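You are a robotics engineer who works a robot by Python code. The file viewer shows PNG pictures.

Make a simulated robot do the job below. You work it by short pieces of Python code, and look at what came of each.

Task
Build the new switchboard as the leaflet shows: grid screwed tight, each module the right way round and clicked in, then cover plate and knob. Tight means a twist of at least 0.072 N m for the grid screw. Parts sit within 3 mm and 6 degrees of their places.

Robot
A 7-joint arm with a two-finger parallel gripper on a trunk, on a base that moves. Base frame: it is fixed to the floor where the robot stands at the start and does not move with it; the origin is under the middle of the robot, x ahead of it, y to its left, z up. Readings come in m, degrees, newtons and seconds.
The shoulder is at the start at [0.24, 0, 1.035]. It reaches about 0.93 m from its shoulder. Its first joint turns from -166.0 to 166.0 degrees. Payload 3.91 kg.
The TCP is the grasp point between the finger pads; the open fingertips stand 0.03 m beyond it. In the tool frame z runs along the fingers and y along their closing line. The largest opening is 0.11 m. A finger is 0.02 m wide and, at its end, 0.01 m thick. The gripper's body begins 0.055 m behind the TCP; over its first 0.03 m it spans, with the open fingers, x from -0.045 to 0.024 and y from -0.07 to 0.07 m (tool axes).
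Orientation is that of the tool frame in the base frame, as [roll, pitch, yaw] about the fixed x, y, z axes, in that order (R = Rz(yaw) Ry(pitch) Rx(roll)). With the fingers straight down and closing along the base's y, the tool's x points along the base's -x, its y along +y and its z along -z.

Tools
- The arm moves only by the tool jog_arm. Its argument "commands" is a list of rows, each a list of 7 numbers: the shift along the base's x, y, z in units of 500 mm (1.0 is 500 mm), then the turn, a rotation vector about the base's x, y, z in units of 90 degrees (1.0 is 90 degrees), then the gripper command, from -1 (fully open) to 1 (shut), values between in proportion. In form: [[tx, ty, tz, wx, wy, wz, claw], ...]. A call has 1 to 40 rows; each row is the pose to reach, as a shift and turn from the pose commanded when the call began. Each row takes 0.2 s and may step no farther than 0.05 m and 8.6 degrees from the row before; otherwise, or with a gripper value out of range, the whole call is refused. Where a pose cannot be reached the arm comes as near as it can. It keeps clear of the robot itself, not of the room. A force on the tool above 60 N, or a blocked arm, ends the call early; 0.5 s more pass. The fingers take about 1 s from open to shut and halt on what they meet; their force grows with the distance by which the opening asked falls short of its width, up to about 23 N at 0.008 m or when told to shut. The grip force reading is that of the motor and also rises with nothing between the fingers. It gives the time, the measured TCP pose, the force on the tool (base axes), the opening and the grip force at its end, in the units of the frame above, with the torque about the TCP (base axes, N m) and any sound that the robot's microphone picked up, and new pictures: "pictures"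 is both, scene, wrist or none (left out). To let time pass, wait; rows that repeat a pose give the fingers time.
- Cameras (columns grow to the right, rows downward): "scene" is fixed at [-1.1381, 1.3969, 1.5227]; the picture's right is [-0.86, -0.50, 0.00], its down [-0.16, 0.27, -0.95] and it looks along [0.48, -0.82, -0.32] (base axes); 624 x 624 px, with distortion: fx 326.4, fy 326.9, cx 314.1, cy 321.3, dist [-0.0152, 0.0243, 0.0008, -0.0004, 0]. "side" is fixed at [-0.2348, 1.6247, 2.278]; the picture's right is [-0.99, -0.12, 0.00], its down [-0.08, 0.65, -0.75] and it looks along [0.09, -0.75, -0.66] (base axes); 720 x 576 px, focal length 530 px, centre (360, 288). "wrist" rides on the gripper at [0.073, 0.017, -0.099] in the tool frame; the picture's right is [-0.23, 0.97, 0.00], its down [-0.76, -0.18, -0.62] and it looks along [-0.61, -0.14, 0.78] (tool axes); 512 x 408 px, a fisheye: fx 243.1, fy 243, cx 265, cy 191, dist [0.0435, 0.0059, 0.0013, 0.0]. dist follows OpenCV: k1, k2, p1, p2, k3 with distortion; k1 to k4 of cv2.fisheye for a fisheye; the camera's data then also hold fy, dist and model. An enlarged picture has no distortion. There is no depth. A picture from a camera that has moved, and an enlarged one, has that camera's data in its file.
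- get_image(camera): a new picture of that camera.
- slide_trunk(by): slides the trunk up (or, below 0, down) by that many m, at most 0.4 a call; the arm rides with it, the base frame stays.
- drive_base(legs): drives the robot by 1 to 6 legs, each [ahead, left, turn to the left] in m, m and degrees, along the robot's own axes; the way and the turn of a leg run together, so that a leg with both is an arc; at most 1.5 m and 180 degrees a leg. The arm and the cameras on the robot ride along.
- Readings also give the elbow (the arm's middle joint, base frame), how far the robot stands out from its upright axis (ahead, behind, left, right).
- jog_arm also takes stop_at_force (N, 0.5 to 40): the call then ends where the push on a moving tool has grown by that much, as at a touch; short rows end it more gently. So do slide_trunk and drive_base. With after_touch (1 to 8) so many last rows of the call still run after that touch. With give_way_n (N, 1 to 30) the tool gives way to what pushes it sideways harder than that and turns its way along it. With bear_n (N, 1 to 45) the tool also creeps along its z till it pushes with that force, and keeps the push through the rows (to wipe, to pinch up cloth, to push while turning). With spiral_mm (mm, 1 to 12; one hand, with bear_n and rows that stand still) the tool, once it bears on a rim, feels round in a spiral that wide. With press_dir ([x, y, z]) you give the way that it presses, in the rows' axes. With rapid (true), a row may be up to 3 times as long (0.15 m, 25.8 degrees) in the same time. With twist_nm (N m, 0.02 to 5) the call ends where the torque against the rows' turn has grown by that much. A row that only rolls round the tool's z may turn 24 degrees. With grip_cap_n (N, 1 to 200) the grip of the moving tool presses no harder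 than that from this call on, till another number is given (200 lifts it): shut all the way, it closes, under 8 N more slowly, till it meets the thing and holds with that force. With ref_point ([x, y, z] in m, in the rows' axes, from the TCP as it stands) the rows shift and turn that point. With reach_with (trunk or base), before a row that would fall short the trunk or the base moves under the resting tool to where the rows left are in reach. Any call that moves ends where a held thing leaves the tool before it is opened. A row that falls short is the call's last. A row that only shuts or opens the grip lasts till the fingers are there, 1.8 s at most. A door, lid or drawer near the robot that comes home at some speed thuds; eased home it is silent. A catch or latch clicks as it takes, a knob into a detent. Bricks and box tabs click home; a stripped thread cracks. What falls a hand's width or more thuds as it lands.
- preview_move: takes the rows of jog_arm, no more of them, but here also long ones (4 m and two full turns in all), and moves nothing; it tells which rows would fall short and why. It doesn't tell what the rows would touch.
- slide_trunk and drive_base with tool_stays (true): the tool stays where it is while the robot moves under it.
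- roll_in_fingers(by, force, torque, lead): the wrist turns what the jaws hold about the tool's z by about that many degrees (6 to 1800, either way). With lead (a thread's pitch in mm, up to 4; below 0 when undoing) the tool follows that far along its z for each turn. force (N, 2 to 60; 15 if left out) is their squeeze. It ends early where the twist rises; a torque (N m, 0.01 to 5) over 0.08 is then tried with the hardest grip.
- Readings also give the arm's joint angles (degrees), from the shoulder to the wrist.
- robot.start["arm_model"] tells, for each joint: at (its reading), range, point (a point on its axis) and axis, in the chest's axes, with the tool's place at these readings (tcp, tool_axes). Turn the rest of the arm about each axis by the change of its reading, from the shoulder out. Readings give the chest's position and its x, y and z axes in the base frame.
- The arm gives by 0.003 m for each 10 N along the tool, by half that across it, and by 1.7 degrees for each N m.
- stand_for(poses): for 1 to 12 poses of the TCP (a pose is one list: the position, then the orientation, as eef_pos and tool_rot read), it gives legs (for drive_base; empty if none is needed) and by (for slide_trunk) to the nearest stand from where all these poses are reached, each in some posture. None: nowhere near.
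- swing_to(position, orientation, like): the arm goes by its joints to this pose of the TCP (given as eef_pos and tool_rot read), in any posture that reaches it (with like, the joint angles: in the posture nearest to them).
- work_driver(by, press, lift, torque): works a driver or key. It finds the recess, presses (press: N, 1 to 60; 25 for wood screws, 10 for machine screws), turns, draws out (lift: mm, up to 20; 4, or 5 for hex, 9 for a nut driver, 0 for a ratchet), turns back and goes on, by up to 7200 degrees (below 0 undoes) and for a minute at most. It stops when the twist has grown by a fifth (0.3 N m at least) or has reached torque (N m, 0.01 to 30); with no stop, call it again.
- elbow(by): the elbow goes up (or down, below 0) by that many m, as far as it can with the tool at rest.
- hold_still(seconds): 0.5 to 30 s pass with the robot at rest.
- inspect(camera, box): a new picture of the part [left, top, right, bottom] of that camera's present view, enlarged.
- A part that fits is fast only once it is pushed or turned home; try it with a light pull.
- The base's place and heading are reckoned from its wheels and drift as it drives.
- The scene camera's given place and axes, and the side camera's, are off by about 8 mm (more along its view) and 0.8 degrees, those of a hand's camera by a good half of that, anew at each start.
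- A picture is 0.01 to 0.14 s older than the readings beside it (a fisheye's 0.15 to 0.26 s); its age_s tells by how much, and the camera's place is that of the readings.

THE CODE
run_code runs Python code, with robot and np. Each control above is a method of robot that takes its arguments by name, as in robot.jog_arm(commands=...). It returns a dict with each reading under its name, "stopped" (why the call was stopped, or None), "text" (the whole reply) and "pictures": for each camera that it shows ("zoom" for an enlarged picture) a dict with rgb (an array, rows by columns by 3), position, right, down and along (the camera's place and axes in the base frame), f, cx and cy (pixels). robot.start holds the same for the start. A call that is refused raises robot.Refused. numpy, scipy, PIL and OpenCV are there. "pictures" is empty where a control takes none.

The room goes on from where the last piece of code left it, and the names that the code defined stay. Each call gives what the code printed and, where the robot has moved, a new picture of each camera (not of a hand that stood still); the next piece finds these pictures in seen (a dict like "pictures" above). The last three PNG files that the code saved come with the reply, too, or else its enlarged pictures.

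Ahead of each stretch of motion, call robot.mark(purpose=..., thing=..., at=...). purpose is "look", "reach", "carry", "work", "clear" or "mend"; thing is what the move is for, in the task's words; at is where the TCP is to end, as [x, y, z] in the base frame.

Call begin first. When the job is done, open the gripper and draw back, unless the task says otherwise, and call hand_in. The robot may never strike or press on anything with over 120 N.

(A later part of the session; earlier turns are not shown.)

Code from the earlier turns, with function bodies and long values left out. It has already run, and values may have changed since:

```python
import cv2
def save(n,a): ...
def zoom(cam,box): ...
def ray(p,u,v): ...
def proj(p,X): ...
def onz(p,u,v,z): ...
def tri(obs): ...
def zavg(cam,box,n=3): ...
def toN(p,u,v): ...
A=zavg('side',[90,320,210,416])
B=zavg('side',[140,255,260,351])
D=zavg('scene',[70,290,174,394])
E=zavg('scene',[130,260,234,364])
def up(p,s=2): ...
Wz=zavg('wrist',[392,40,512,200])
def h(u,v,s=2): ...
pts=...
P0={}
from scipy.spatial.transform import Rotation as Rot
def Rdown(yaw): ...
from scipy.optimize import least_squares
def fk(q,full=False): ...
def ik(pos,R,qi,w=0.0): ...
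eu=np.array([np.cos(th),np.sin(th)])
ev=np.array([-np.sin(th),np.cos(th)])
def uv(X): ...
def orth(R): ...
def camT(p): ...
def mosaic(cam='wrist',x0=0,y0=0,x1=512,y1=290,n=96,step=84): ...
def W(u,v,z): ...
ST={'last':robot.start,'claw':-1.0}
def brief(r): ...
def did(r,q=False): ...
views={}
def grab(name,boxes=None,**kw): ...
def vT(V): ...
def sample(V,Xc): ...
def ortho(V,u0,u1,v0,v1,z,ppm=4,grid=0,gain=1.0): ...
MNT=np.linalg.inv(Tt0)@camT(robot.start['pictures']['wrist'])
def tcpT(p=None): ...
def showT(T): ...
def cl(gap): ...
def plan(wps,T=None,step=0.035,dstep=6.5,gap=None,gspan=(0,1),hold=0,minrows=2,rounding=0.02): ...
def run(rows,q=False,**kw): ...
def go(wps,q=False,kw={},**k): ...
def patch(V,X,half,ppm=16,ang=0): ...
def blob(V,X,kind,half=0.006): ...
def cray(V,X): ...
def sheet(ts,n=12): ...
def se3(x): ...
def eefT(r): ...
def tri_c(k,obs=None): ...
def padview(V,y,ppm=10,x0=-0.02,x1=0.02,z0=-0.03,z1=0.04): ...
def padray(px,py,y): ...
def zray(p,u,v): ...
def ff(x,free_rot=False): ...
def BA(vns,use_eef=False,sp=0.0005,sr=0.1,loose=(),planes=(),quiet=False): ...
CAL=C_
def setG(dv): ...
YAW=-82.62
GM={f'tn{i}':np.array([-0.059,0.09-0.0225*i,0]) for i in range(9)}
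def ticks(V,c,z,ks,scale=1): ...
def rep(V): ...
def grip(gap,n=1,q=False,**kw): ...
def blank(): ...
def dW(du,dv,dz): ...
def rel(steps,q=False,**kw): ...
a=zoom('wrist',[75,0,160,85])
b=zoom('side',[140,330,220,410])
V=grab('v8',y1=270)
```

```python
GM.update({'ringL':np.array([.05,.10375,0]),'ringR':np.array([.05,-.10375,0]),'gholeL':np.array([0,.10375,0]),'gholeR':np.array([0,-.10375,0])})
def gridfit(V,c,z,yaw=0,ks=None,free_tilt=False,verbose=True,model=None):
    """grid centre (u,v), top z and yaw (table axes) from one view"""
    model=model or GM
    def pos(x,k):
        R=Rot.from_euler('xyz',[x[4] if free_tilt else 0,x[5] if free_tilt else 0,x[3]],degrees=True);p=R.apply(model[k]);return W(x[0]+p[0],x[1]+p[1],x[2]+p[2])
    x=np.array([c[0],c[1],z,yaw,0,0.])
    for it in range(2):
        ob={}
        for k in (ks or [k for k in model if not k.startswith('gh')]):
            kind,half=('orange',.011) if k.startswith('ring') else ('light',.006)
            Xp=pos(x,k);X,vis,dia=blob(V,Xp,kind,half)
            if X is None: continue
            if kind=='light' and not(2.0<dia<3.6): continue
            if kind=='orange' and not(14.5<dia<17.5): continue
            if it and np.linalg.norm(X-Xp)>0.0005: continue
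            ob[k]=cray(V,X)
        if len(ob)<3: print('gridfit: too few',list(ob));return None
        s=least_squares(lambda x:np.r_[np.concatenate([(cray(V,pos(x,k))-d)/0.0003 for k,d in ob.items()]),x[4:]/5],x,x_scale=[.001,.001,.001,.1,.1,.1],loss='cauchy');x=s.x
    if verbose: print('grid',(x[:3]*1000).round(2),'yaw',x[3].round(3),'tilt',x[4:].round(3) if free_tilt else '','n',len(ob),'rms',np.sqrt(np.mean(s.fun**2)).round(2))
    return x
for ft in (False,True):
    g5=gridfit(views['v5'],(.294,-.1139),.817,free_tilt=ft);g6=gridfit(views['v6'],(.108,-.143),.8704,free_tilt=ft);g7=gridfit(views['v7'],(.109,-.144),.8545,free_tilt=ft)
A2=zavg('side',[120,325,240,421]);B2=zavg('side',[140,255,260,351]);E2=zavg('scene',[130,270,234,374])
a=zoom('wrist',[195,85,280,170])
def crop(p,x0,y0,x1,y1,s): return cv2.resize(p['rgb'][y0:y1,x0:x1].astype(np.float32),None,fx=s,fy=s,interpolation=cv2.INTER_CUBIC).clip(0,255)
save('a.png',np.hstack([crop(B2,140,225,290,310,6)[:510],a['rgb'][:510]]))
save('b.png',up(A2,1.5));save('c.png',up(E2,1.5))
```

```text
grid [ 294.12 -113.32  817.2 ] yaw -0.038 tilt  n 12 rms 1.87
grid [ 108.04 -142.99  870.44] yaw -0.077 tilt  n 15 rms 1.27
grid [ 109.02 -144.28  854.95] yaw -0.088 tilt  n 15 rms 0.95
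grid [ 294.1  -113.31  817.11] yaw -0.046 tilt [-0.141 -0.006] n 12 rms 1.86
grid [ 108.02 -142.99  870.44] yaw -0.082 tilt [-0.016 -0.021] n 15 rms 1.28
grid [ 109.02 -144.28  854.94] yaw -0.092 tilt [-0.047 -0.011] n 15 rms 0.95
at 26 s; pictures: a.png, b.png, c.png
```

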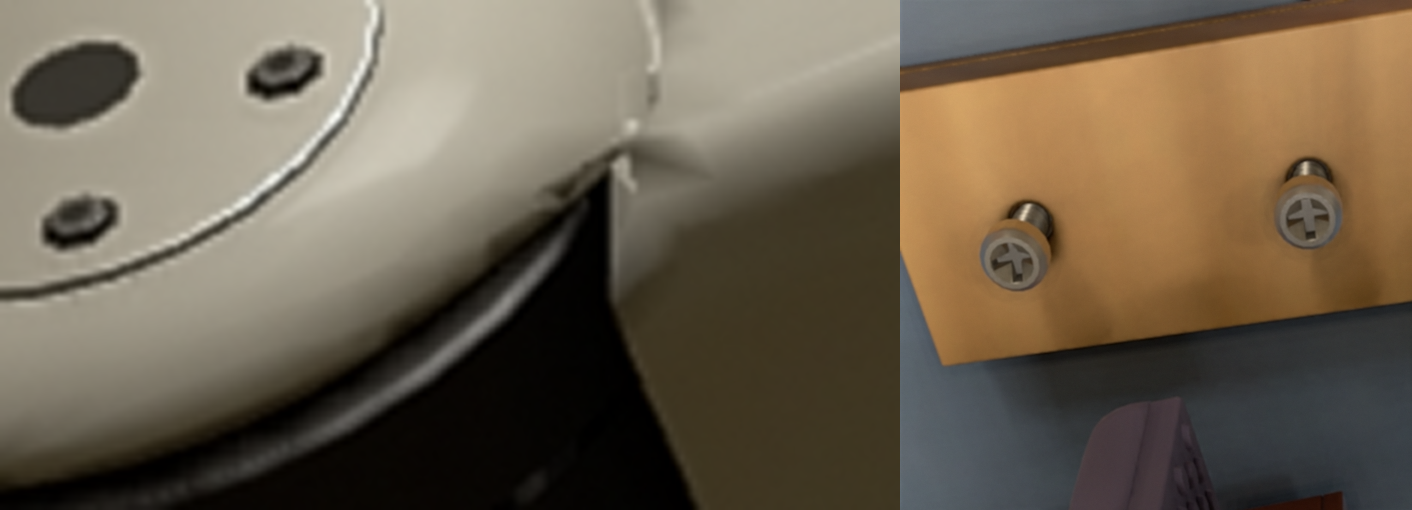

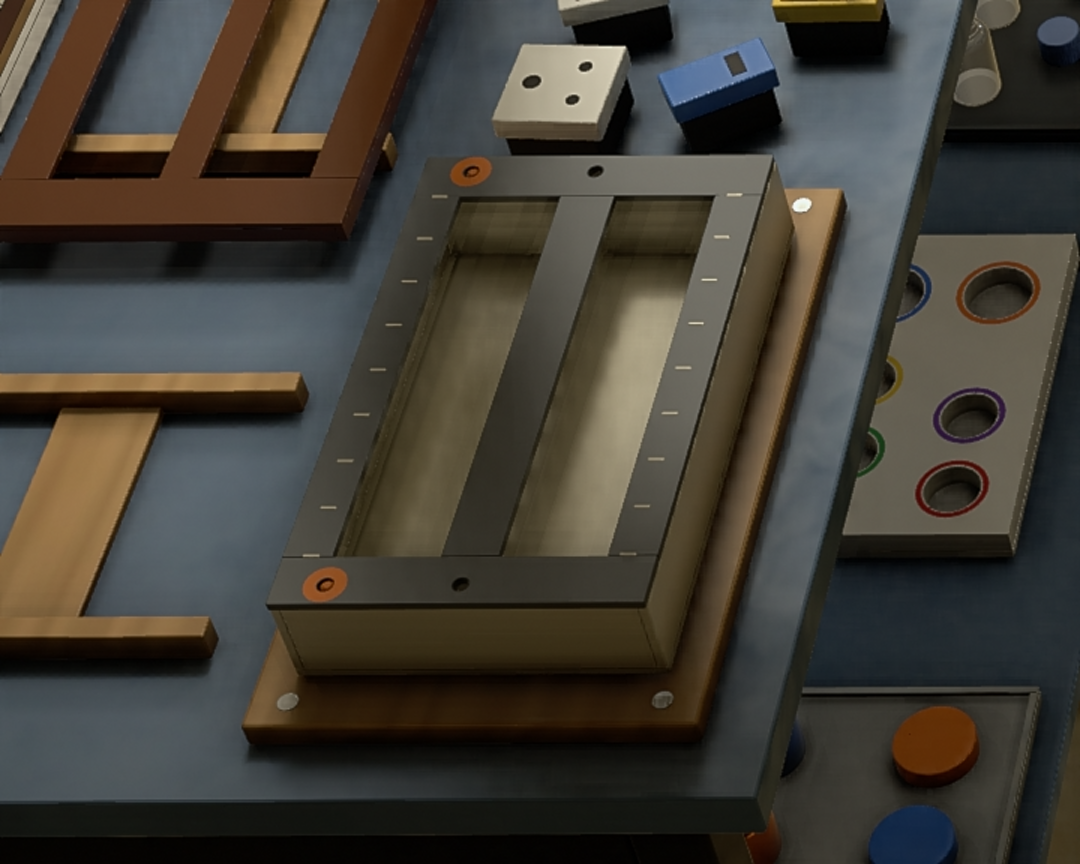

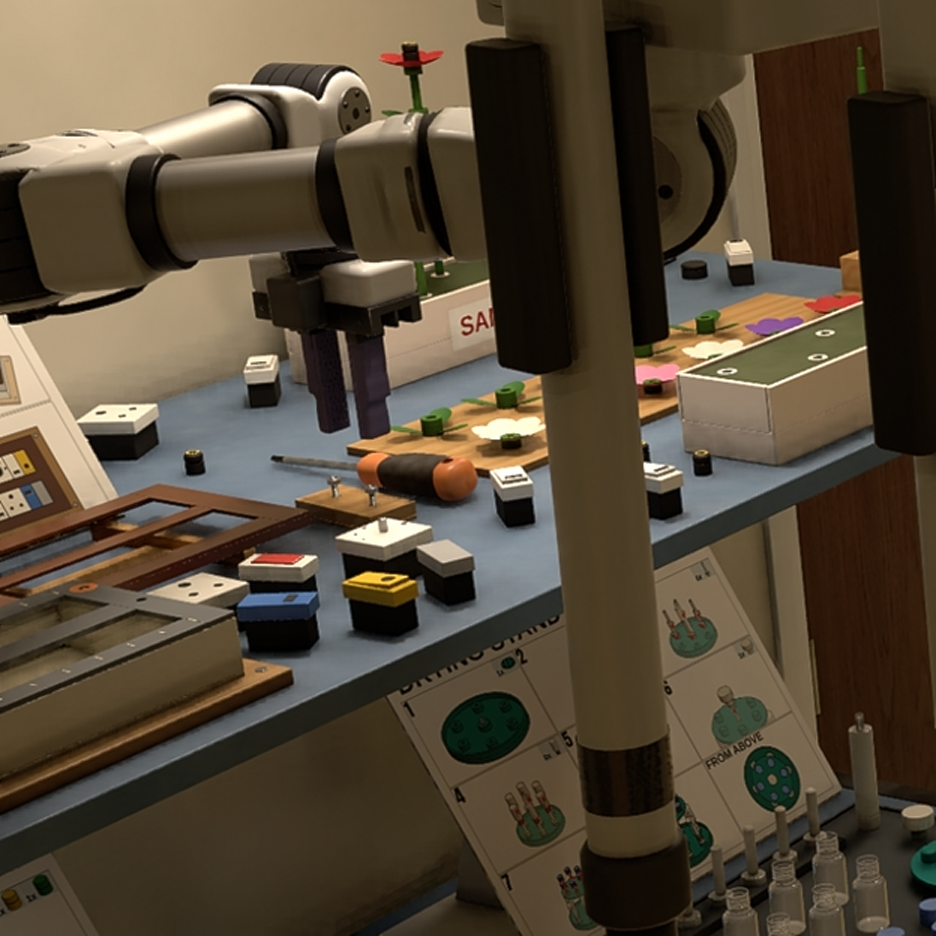

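```python
def gpos(g,p):
    c_,s_=np.cos(np.radians(g[3])),np.sin(np.radians(g[3]));return W(g[0]+c_*p[0]-s_*p[1],g[1]+s_*p[0]+c_*p[1],g[2]+(p[2] if len(p)>2 else 0))
known=[('side',A2,1.5,gpos(g7,GM[k]),xy) for k,xy in dict(ringL=(325,584),ringR=(471,171),gholeL=(460,584),gholeR=(595,172),tn0=(628,553),tn8=(734,195),tf0=(311,555),tf8=(440,196)).items()]
known+=[('side',A,2,gpos(g5,GM[k]),xy) for k,xy in dict(ringL=(134,1014),ringR=(382,450),gholeL=(315,1014),gholeR=(548,450),tn0=(541,972),tn8=(729,482),tf0=(120,974),tf8=(337,484)).items()]
known+=[('scene',D,2,gpos(g5,GM[k]),xy) for k,xy in dict(ringL=(82,741),ringR=(517,583),gholeL=(157,759),gholeR=(590,598)).items()]
known+=[('scene',E2,1.5,gpos(g7,GM[k]),xy) for k,xy in dict(ringR=(84,587),gholeR=(142,599)).items()]
V8=views['v8'];c8=lambda x,y:W(.30-y/4500,-.36-x/4500,.831)
free={k:[('side' if p['f']>3000 else 'scene',p,2,(u,v)) for p,u,v in pts[k] if p is not Wz] for k in pts if k not in ('leafTR','ringL','ringR','gholeL','gholeR','leafBR','cov1')}
wr={'scr1':[('v8',zray(a,1014-900,259))],'scr2':[('v8',zray(a,1308-900,217))],'swB':[('v8',cray(V8,blob(V8,c8(938,848),'dark',.009)[0]))]}
FK=list(free);X0=np.array([P0[k] for k in FK])
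base={'side':camT(A),'scene':camT(D)}
def ffx(x):
    Tc={'side':base['side']@se3(x[:6]),'scene':base['scene']@se3(x[6:12])};X=x[12:].reshape(-1,3)
    res=[x[:3]/.012,x[3:6]/np.radians(.8),x[6:9]/.012,x[9:12]/np.radians(.8)]
    def rr(cam,p,s,Xw,xy,sig):
        c=(Xw-Tc[cam][:3,3])@Tc[cam][:3,:3];return (np.array([p['f']*c[0]/c[2]+p['cx'],p['f']*c[1]/c[2]+p['cy']])-h(*xy,s))/sig
    for cam,p,s,Xw,xy in known: res.append(rr(cam,p,s,Xw,xy,0.6))
    for i,k in enumerate(FK):
        for cam,p,s,xy in free[k]: res.append(rr(cam,p,s,X[i],xy,0.8))
        for vn,d in wr.get(k,[]): res.append((cray(views[vn],X[i])-d)/0.003)
    zz=[X[FK.index(k),2] for k in ('swA','swB','swC','swD')];res.append((zz-np.mean(zz))/.0005)
    zz=[X[FK.index(k),2] for k in ('sock1','sock2')];res.append((zz-np.mean(zz))/.0005)
    return np.concatenate(res)
s=least_squares(ffx,np.r_[np.zeros(12),X0.ravel()],x_scale=.001,loss='soft_l1');print(s.cost,len(s.fun),(s.x[:12]*1000).round(1))
FIX={'side':base['side']@se3(s.x[:6]),'scene':base['scene']@se3(s.x[6:12])}
P1=dict(zip(FK,s.x[12:].reshape(-1,3)))
for k,X in P1.items(): print(k,(uv(X)*1000).round(1),round(X[2]*1000,1))
def fx(p):
    q=dict(p);T=FIX['side' if abs(p['position'][2]-2.278)<.05 else 'scene'];q.update(position=T[:3,3],right=T[:3,0],down=T[:3,1],along=T[:3,2]);return q
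save('a.png',np.hstack([crop(B,140,230,280,310,6)[:480],crop(E,195,365,275,425,8)[:480]]))
```

```text
450.7798194675038 185 [ 4.7 -7.6 -5.5 -6.7 -1.6 -1.6  4.6  0.3 -6.9 -0.8 -7.8 -3.7]
pinL [159.  -40.3] 852.5
pinR [ 158.3 -247.4] 853.2
holeL [108.5 -40.3] 851.1
holeR [ 108.7 -248.2] 850.4
bs1 [179. -20.] 810.9
bs2 [ 38.3 -20.1] 811.4
bs3 [  38.4 -268.6] 810.8
tabc [-1.9 14.7] 798.3
scr1 [ 251.8 -533. ] 825.1
scr2 [ 211.8 -529.5] 825.1
shaft [ 175.4 -444.7] 841.1
tip [ 387.1 -596.9] 804.5
knob [  471.2 -1179.5] 811.5
fl_purple [ 518.9 -794.4] 1019.5
fl_red [ 518.1 -912.9] 1065.3
fl_white [  518.1 -1033. ] 1020.1
plh1 [  90.  -777.2] 861.0
plh2 [  50.3 -838.5] 860.0
plh3 [  90.  -897.2] 860.9
sock1 [ 157.6 -318.9] 832.8
sock2 [ 515.  -584.1] 833.3
cov2 [ 221.  -483.9] 820.1
cov3 [ 366.4 -477.1] 825.1
swA [  27.2 -627. ] 835.4
swB [ 113.5 -569.4] 835.1
swC [ 517.1 -709.8] 835.0
swD [  533.8 -1188.9] 835.2
at 26 s; pictures: a.png
```

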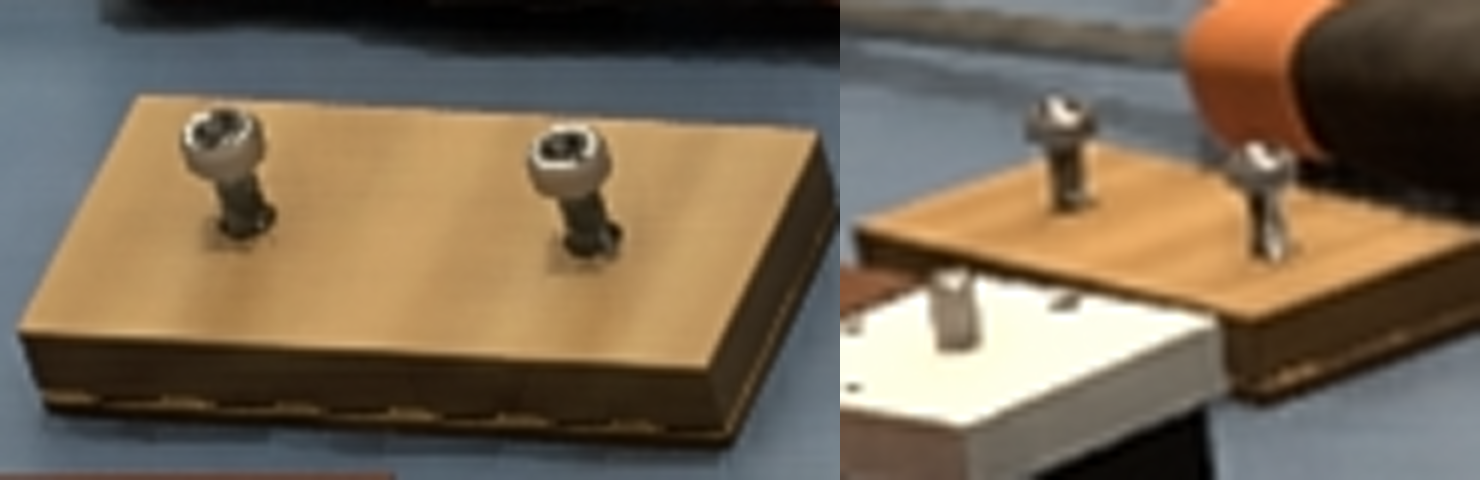

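```python
f_=s.fun;i=12+2*len(known);print('known',np.abs(f_[12:i]).max().round(1))
for k in FK:
    n=2*len(free[k])+3*len(wr.get(k,[]));
    if np.abs(f_[i:i+n]).max()>2: print(k,f_[i:i+n].round(1))
    i+=n
S2=P1['scr2']
robot.mark(purpose='reach',thing='grid screw',at=[S2[0],S2[1],0.851])
r=go([(np.r_[S2[:2],0.875],Rdown(YAW)),(np.r_[S2[:2],0.8508],None)],gap=0.02,step=0.014,hold=2,rounding=0.008)
a=zoom('wrist',[222,105,307,190]);b=zoom('scene',[150,305,185,340])
def toolpt(p,u,v,z=None,y=None):
    """pixel of a wrist zoom -> point in the tool frame on the plane z or y"""
    T=MNT@CAL;d=T[:3,:3]@zray(p,u,v);o=T[:3,3]
    return o+d*((z-o[2])/d[2] if z is not None else (y-o[1])/d[1])
def toolpx(p,X):
    T=MNT@CAL;c=(np.atleast_2d(X)-T[:3,3])@T[:3,:3];return np.c_[p['f']*c[:,0]/c[:,2]+p['cx'],p['f']*c[:,1]/c[:,2]+p['cy']]
im=a['rgb'].copy()
for z in (0.0257,):
    t_=np.linspace(0,2*np.pi,40);cv2.polylines(im,[np.int32(toolpx(a,np.c_[.004*np.cos(t_),.004*np.sin(t_),np.full(40,z)])*16)],True,(0,255,0),1,cv2.LINE_AA,4)
save('a.png',np.hstack([im,b['rgb'][56:568]]))
```

```text
known 2.0
plh3 [ 1.000e-01 -3.000e-01 -0.000e+00  0.000e+00 -3.638e+02  6.800e+01]
swB [-0.   1.  -0.6 -2.1  0.2 -0.4 -0.5]
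time_s:28.5 | eef_pos:[0.695, 0.1377, 0.8528] | tool_rot:[-179.8, 0.0, -82.7] | force:[-0.3, 0.0, -0.3] | moment:[-0.02, -0.01, 0.0] | finger_gap:0.0198 | gripper_force:0.0 | joint angles:[-41.0, 82.0, 97.1, 108.7, 100.0, 85.9, 14.3]
    None ['mean force: [-0.01, -0.13, 0.12]', "joints allow a turn about the tool's z of: [150.0, -190.0]"]
   cam-TCP uv [ 0.2117 -0.529 ] z 0.8511 xyz [0.6932 0.1383 0.8511] rpy [-1.7988e+02  1.2000e-01 -8.2770e+01]  miss mm [-0.17  0.56  0.28]
at 29 s; pictures: scene, wrist, side, a.png
```

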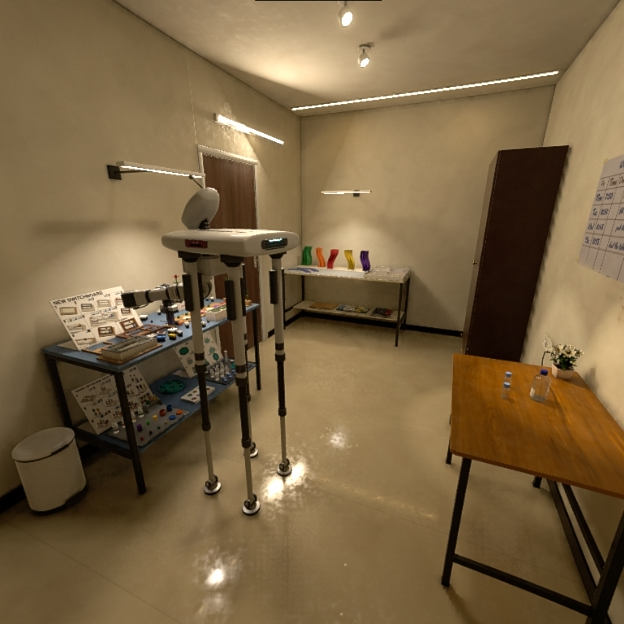

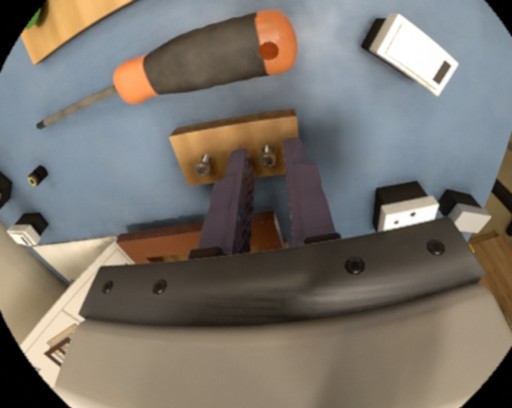

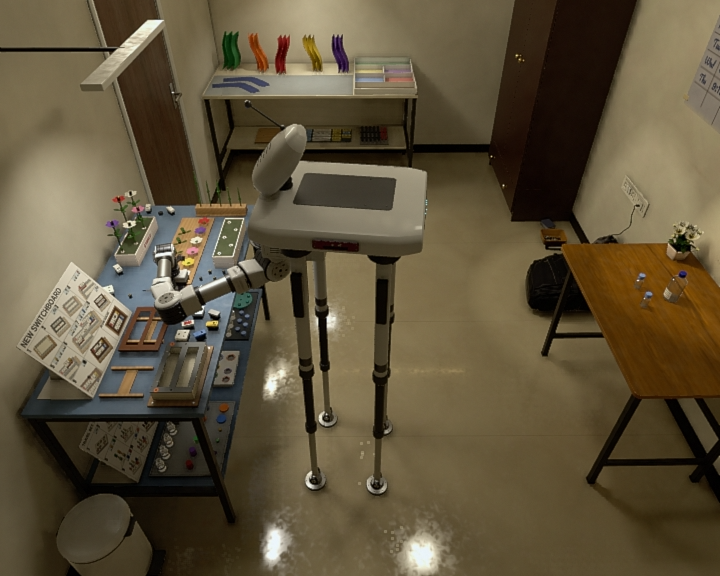

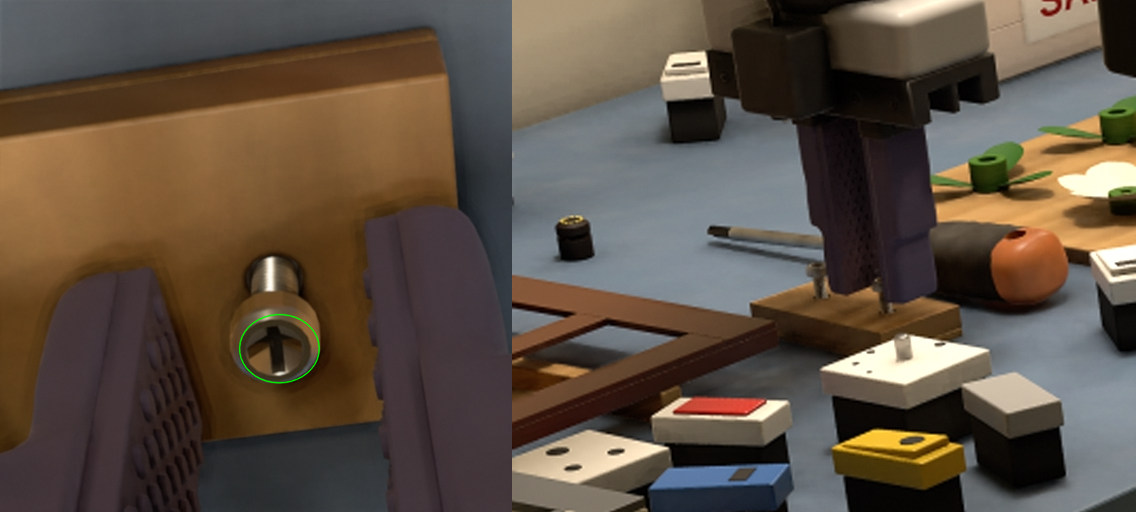

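```python
free.pop('plh3');FK=list(free);X0=np.array([P1[k] for k in FK])
s=least_squares(ffx,np.r_[s.x[:12],X0.ravel()],x_scale=.001,loss='soft_l1');print(s.cost)
FIX={'side':base['side']@se3(s.x[:6]),'scene':base['scene']@se3(s.x[6:12])};P1=dict(zip(FK,s.x[12:].reshape(-1,3)))
for k in ['scr1','scr2','knob','swC','swD','sock2','leafBR'][:-1]: print(k,(uv(P1[k])*1000).round(1),round(P1[k][2]*1000,1))
grip(0.0)
HR=gpos(g7,GM['gholeR']);HL=gpos(g7,GM['gholeL'])
robot.mark(purpose='carry',thing='grid screw',at=[HR[0],HR[1],0.89])
T=tcpT();p=T[:3,3]
r=go([(p+[0,0,0.03],None),(p+[0,0,0.065],None),(np.r_[HR[:2],0.925],None),(np.r_[HR[:2],0.912],None)],step=0.03,hold=2,rounding=0.02)
V=grab('v9',boxes=[[222,85,307,170],[130,0,250,120],[300,0,420,120],[130,110,230,210],[310,110,410,210],[310,170,400,260]])
g=gridfit(V,g7[:2],g7[2],g7[3])
a=V['tiles'][0];im=a['rgb'].copy()
def circ(im,p,c,r,col=(0,255,0)):
    t_=np.linspace(0,2*np.pi,40);cv2.polylines(im,[np.int32(toolpx(p,np.c_[c[0]+r*np.cos(t_),c[1]+r*np.sin(t_),np.full(40,c[2])])*16)],True,col,1,cv2.LINE_AA,4)
b=zoom('scene',[112,318,142,348]);c=zoom('side',[175,335,205,359])
save('a.png',np.hstack([im,b['rgb'][56:568],c['rgb'][32:544,104:616]]))
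```

```text
20.891986282957475
scr1 [ 251.8 -533. ] 825.1
scr2 [ 211.8 -529.5] 825.1
knob [  471.2 -1179.6] 811.5
swC [ 517.1 -709.8] 835.0
swD [  533.8 -1188.9] 835.2
sock2 [ 515.  -584.1] 833.3
time_s:29.3 | eef_pos:[0.695, 0.1377, 0.8528] | tool_rot:[-179.8, 0.0, -82.7] | force:[-0.3, 0.7, -0.2] | moment:[0.0, 0.01, 0.02] | finger_gap:0.008 | gripper_force:23.5 | joint angles:[-41.0, 82.0, 97.1, 108.7, 100.0, 85.9, 14.3]
    None ['mean force: [0.08, 0.24, 0.01]', "joints allow a turn about the tool's z of: [150.0, -190.0]"]
time_s:32.8 | eef_pos:[0.5572, 0.4041, 0.9142] | tool_rot:[-179.8, 0.0, -82.7] | force:[-0.1, -0.4, 0.0] | moment:[0.0, -0.01, -0.03] | finger_gap:0.008 | gripper_force:23.1 | joint angles:[-92.1, 87.8, 92.7, 132.8, 93.5, 89.4, 42.1]
    None ['mean force: [-0.01, -0.13, -0.35]', "joints allow a turn about the tool's z of: [130.0, -220.0]"]
   cam-TCP uv [ 0.1098 -0.2483] z 0.9132 xyz [0.5556 0.4032 0.9132] rpy [-1.7994e+02 -2.0000e-02 -8.2800e+01]  miss mm [ 1.   -0.16  1.18]
grid [ 109.24 -144.25  855.75] yaw -0.094 tilt  n 8 rms 1.28
at 33 s; pictures: scene, wrist, side, a.png
```

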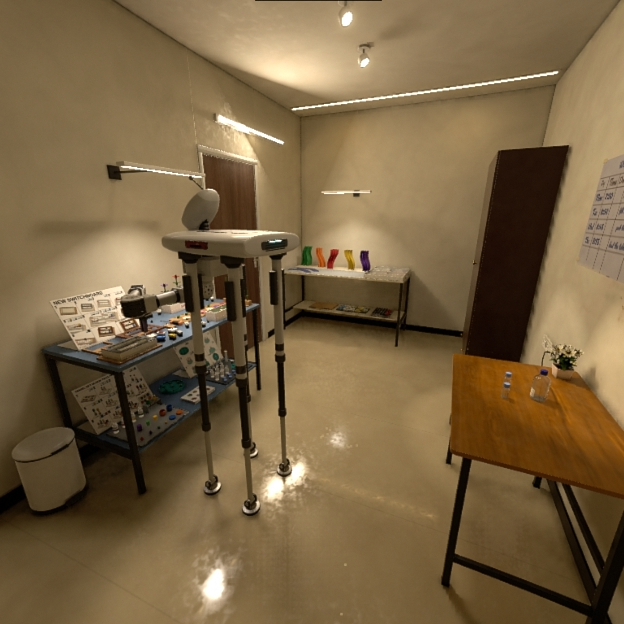

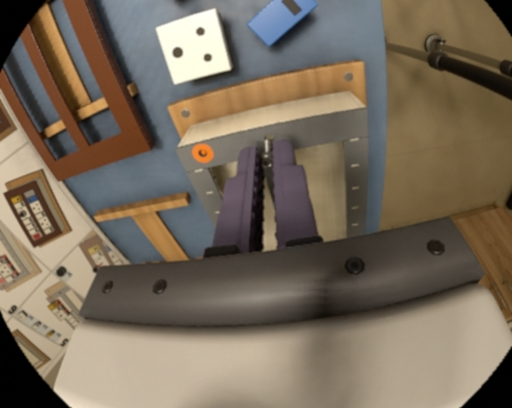

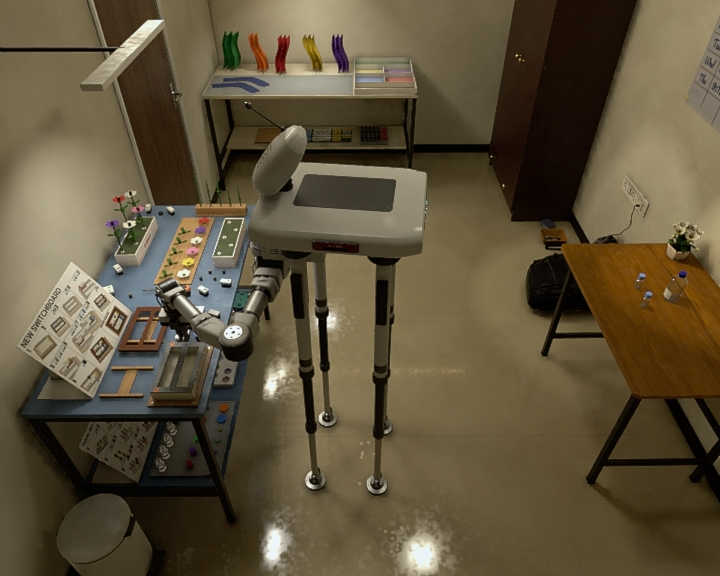

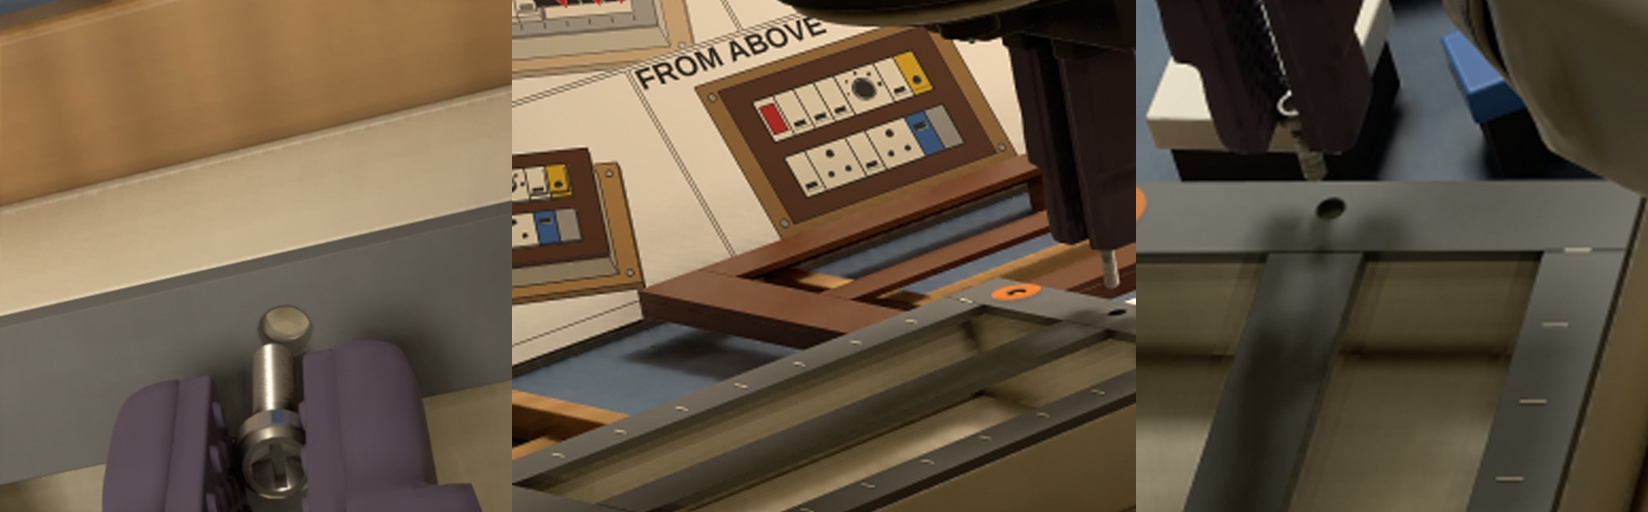

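```python
def wray(V,p,u,v):
    T=vT(V);return T[:3,3],T[:3,:3]@zray(p,u,v)
def tri_r(L):
    A_=np.zeros((3,3));b_=np.zeros(3)
    for o,d in L: M=np.eye(3)-np.outer(d,d);A_+=M;b_+=M@o
    X=np.linalg.solve(A_,b_);return X,[round(float(np.linalg.norm((np.eye(3)-np.outer(d,d))@(X-o)))*1000,2) for o,d in L]
def pr(n,X): print(n,(uv(X)*1000).round(2),round(X[2]*1000,2))
o,d=wray(V,a,286,327);Hh=o+d*(g[2]-o[2])/d[2];pr('hole wrist',Hh);pr('hole model',gpos(g,GM['gholeR']))
ob=proj(fx(b),Hh)[0]-[605,368];oc=proj(fx(c),Hh)[0]-[298,240];print(ob,oc)
X,e=tri_r([ray(fx(b),600+ob[0],342+ob[1]),ray(fx(c),286+oc[0],204+oc[1])]);pr('tip',X);print(e)
Ti=np.linalg.inv(tcpT(V['full']));print('tip in tool',(Ti[:3,:3]@X+Ti[:3,3])*1000)
print('head top',toolpt(a,274,472,z=0.026)*1000,'tip',[toolpt(a,272,355,z=z)*1000 for z in (0.044,0.046,0.048)])
im=a['rgb'].copy();circ(im,a,(0,0,.026),.0037);circ(im,a,(0,0,.046),.002);circ(im,a,(0,0,.030),.0042,(255,0,0))
save('a.png',cv2.resize(im[280:512,170:390],None,fx=3,fy=3,interpolation=cv2.INTER_CUBIC))
```

```text
hole wrist [ 108.82 -248.32] 855.75
hole model [ 109.07 -248.  ] 855.75
[ 0.94111736 -2.81543229] [-0.26079587 -5.2125302 ]
tip [ 109.95 -249.61] 865.6
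[0.57, 0.57]
tip in tool [ 1.26969576 -0.07700244 47.58192411]
head top [-0.79549828 -0.62658542 26.        ] tip [array([ 3.39584496,  0.11720425, 44.        ]), array([ 2.39917066, -0.11434899, 46.        ]), array([ 1.40249636, -0.34590222, 48.        ])]
at 33 s; pictures: a.png
```

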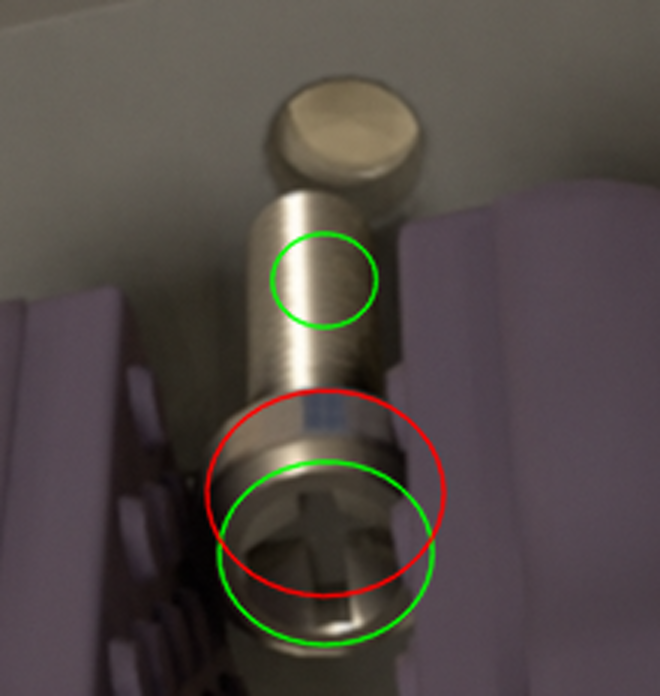

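```python
du,dv=-0.0012,0.001
r=rel([(du*.6,dv*.6,-0.003),(du,dv,-0.006),(du,dv,-0.008)]+[(du,dv,-0.008-0.0015*i) for i in range(1,13)]+[(du,dv,-0.026)]*2,stop_at_force=3)
a=zoom('wrist',[222,95,307,180]);b=zoom('scene',[125,320,155,350]);c=zoom('side',[175,335,205,359])
save('a.png',np.hstack([a['rgb'],b['rgb'][56:568],c['rgb'][32:544,104:616]]))
```

```text
time_s:36.6 | eef_pos:[0.5541, 0.4041, 0.8882] | tool_rot:[-179.8, 0.0, -82.7] | force:[0.9, 0.0, 0.2] | moment:[0.02, 0.01, -0.02] | finger_gap:0.008 | gripper_force:23.2 | joint angles:[-92.4, 86.4, 96.6, 132.5, 97.3, 87.6, 42.3]
    stopped in row 16: the force on the tool changed by as much as was asked; the commanded pose now lies on the row's line, as far along as the tool got ["joints allow a turn about the tool's z of: [130.0, -220.0]", "stopped in row 16: the force on the tool changed by as much as was asked; the commanded pose now lies on the row's line, as far along as the tool got"]
   cam-TCP uv [ 0.1092 -0.2454] z 0.8871 xyz [0.5546 0.406  0.8871] rpy [-1.7993e+02  1.5000e-01 -8.2750e+01]
at 37 s; pictures: scene, wrist, side, a.png
```

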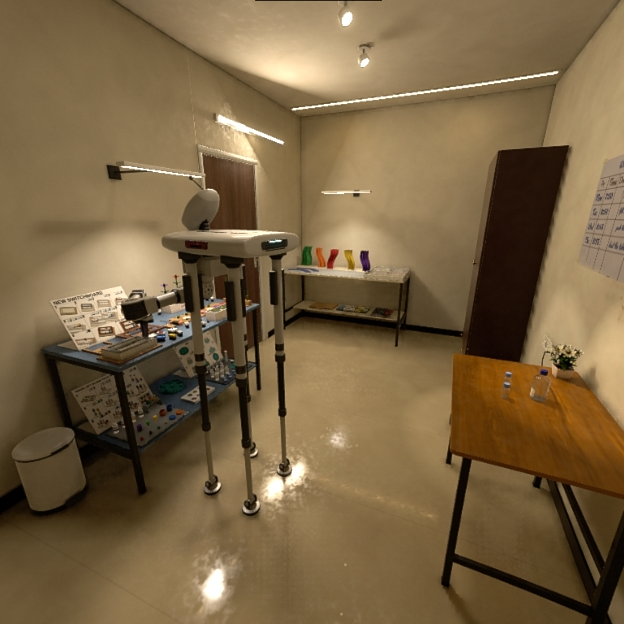

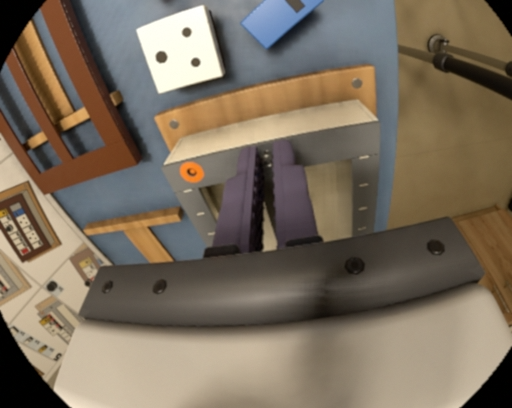

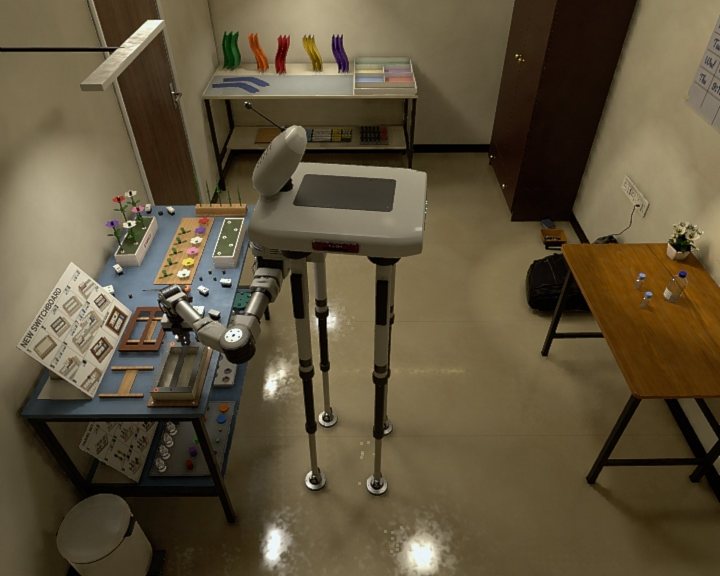

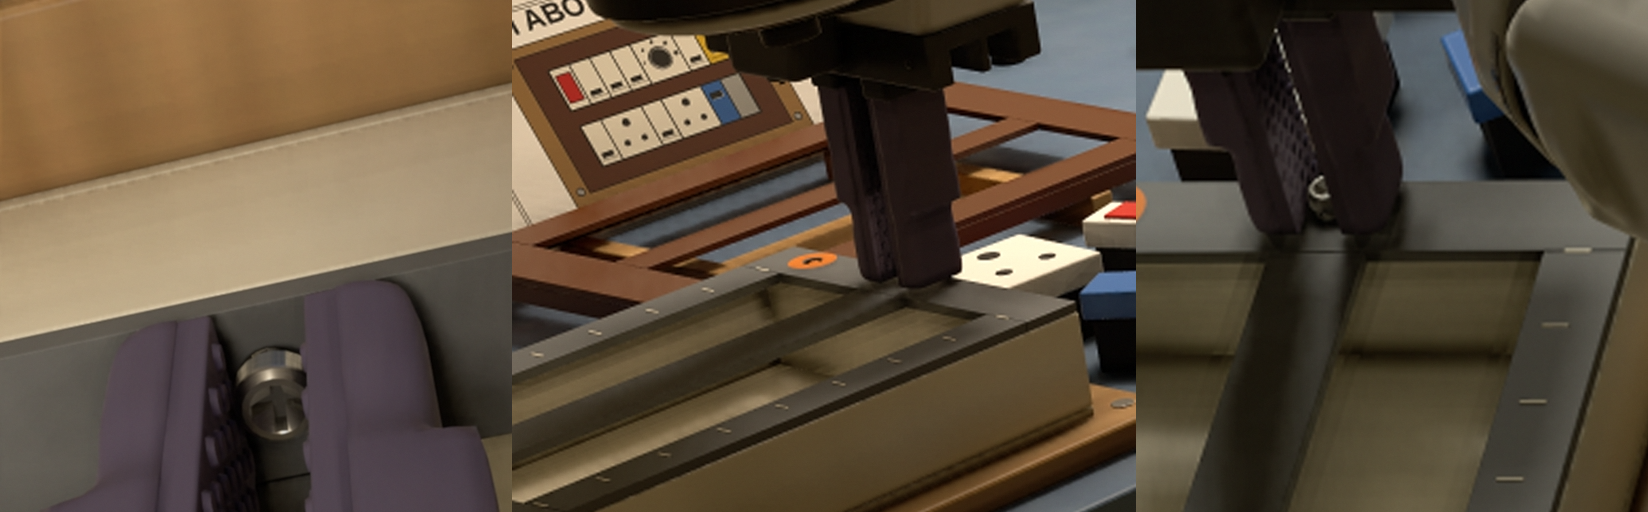

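```python
V=grab('v10',boxes=[[130,110,230,210],[150,180,240,260],[310,110,410,210],[310,170,400,260]])
g=gridfit(V,(g7[0]+.0005,g7[1]+.001),g7[2],g7[3])
if g is not None:
    Ti=np.linalg.inv(tcpT(V['full']));print('hole in tool',(Ti[:3,:3]@gpos(g,GM['gholeR'])+Ti[:3,3])*1000)
robot.mark(purpose='work',thing='grid screw',at=[HR[0],HR[1],0.886])
r=robot.roll_in_fingers(by=1080,force=15,torque=0.11,lead=0.6);did(r);print(r['text'])
print(showT(tcpT()))
a=zoom('wrist',[222,105,307,190]);b=zoom('scene',[125,320,155,350]);c=zoom('side',[175,335,205,359])
save('a.png',np.hstack([a['rgb'],b['rgb'][56:568],c['rgb'][32:544,104:616]]))
```

```text
grid [ 109.78 -142.36  855.58] yaw -0.01 tilt  n 8 rms 1.52
hole in tool [ 0.76959378 -0.53279684 31.51448533]
time_s:103.2 | eef_pos:[0.5543, 0.4047, 0.8866] | tool_rot:[-179.4, -0.2, -83.8] | force:[0.0, 0.7, 0.7] | moment:[0.0, 0.0, 0.02] | finger_gap:0.0153 | gripper_force:0.1 | joint angles:[-92.9, 84.9, 96.7, 132.8, 98.5, 88.1, 43.7]
    None ['mean force: [0.36, -0.03, -0.09]', 'fingers rolled: 1080.0', 'strokes: 8']
time_s: 103.2
eef_pos: [0.5543, 0.4047, 0.8866]
tool_rot: [-179.4, -0.2, -83.8]
force: [0.0, 0.7, 0.7]
mean force: [0.36, -0.03, -0.09]
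moment: [0.0, 0.0, 0.02]
finger_gap: 0.0153
gripper_force: 0.1
joint angles: [-92.9, 84.9, 96.7, 132.8, 98.5, 88.1, 43.7]
elbow: [0.2555, 0.6083, 1.1055]
trunk travel left (down, up): [-0.654, 0.028]
robot x, y, heading: [-0.0013, 0.2469, 0.4]
stands out: [0.614, 0.34, 0.43, 0.34]
chest position: [0.1381, 0.2509, 1.1415]
chest axes: [[1.0, 0.0023, 0.0], [-0.0023, 1.0, 0.0], [0.0, 0.0, 1.0]]
fingers rolled: 1080.0
strokes: 8
uv [ 0.1083 -0.2459] z 0.8855 xyz [0.5538 0.4054 0.8855] rpy [-179.26   -0.24  -83.92]
at 103 s; pictures: scene, wrist, side, a.png
```

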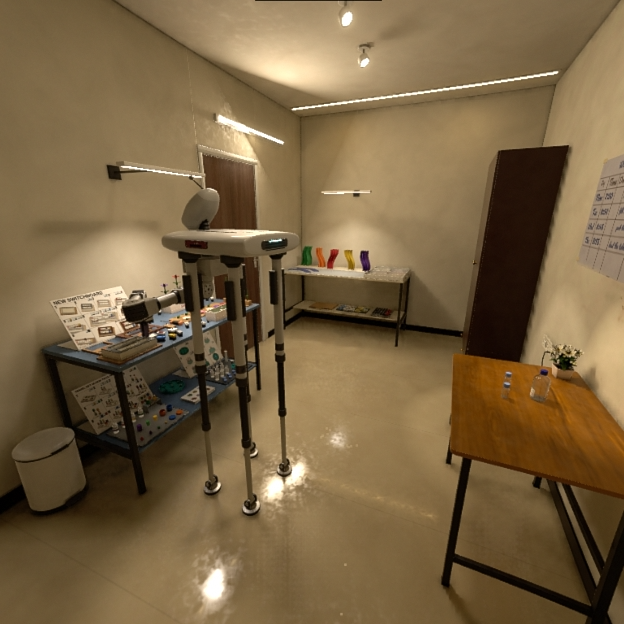

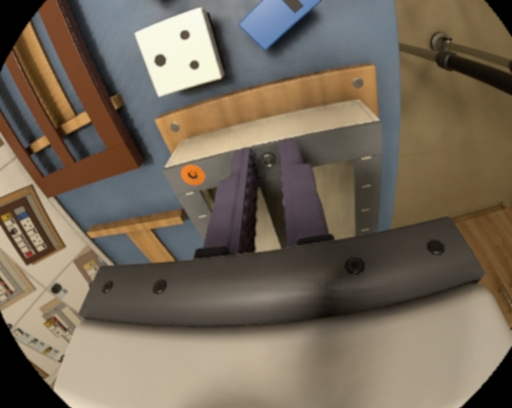

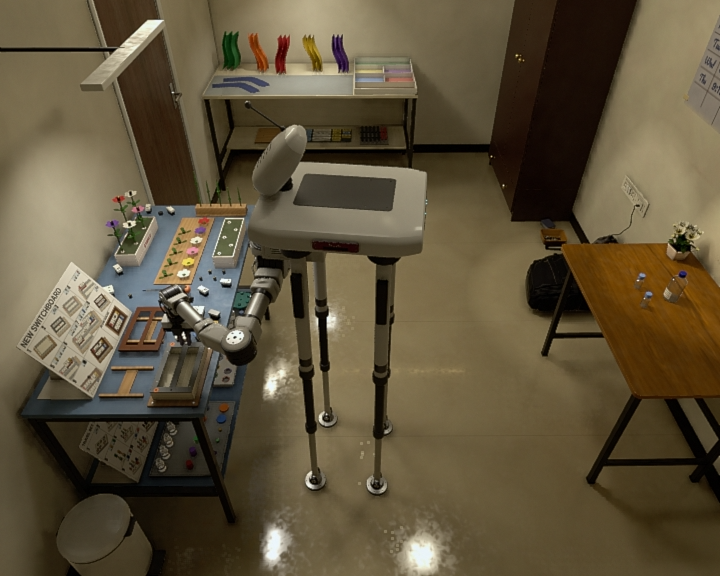

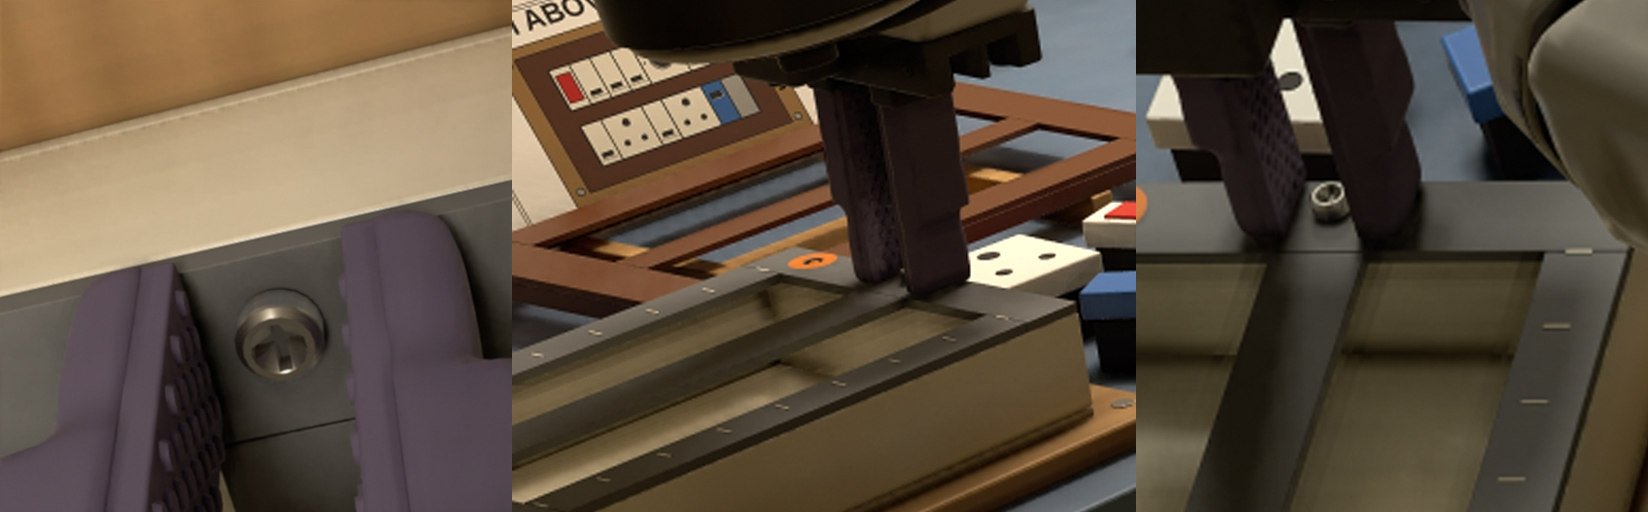

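```python
gb=[[130,110,230,210],[150,180,240,260],[310,110,410,210],[310,170,400,260]]
V=grab('v11',boxes=gb+[[225,115,310,200]])
g=gridfit(V,(g7[0]+.0002,g7[1]+.002),g7[2],g7[3])
Ti=np.linalg.inv(tcpT(V['full']));ht=(Ti[:3,:3]@gpos(g,GM['gholeR'])+Ti[:3,3]);print('hole in tool',ht*1000)
a=V['tiles'][-1];im=cv2.resize(a['rgb'],None,fx=4,fy=4,interpolation=cv2.INTER_CUBIC)
a4=dict(a);a4.update(f=a['f']*4,cx=a['cx']*4+1.5,cy=a['cy']*4+1.5)
im=np.clip(im*1.6,0,255).astype(np.uint8);im0=im.copy()
circ(im,a4,ht,.0045,(255,0,0));circ(im,a4,ht-[0,0,.004],.0037)
u,v=np.int32(toolpx(a4,ht)[0]);save('a.png',np.hstack([im0[v-250:v+350,u-300:u+300],im[v-250:v+350,u-300:u+300]]))
```

```text
grid [ 108.93 -142.26  854.95] yaw -0.18 tilt  n 4 rms 0.1
hole in tool [-0.03080162  0.06765826 30.55888547]
at 103 s; pictures: a.png
```

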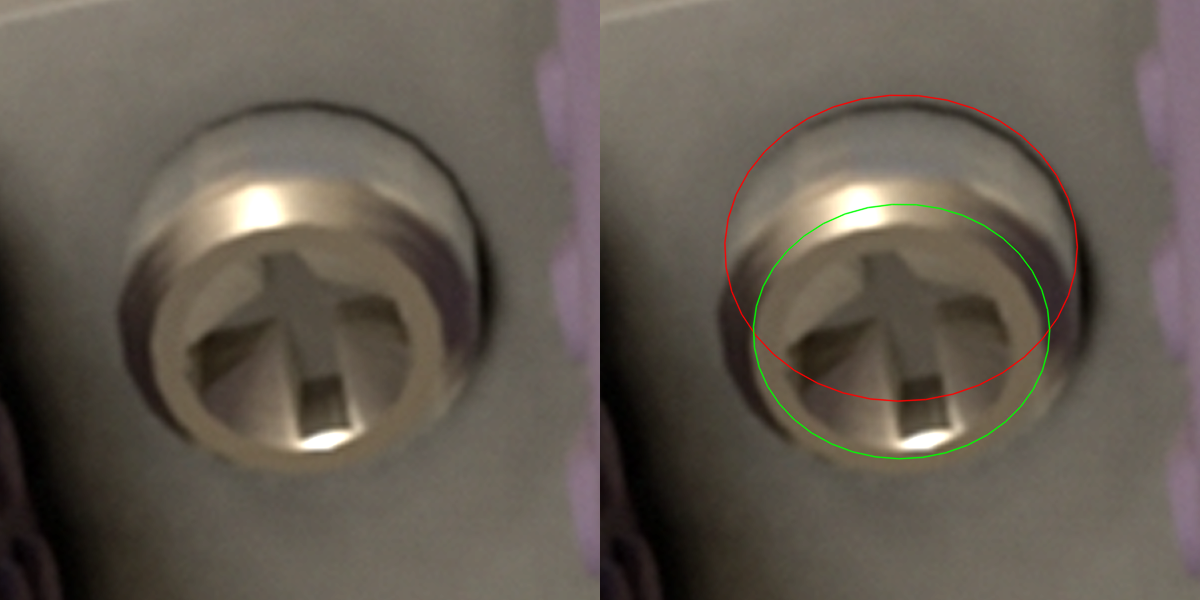

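```python
r=robot.roll_in_fingers(by=540,force=20,torque=0.11,lead=0.15);did(r)
print(showT(tcpT()))
def headpic():
    a=zoom('wrist',[225,115,310,200]);u,v=np.int32(toolpx(a,[0,0,0.028])[0])
    return np.clip(cv2.resize(a['rgb'][v-80:v+80,u-80:u+80].astype(np.float32),None,fx=3,fy=3,interpolation=cv2.INTER_CUBIC)*1.6,0,255)
save('a.png',headpic())
```

```text
time_s:138.1 | eef_pos:[0.5532, 0.4045, 0.8865] | tool_rot:[-179.2, 0.1, -128.5] | force:[1.0, 0.3, 0.1] | moment:[0.03, 0.01, -0.02] | finger_gap:0.0155 | gripper_force:0.0 | joint angles:[-90.4, 100.1, 103.4, 132.8, 91.8, 72.6, 87.1]
    it turns too hard, or the strokes slip, at about 0.09 N m ['mean force: [-0.02, -0.14, 0.43]', 'fingers rolled: 379.0', 'strokes: 5', 'stopped: it turns too hard, or the strokes slip, at about 0.09 N m']
uv [ 0.1074 -0.2466] z 0.8870 xyz [0.553  0.4046 0.887 ] rpy [-1.7939e+02  1.5000e-01 -1.2855e+02]
at 138 s; pictures: scene, wrist, side, a.png
```

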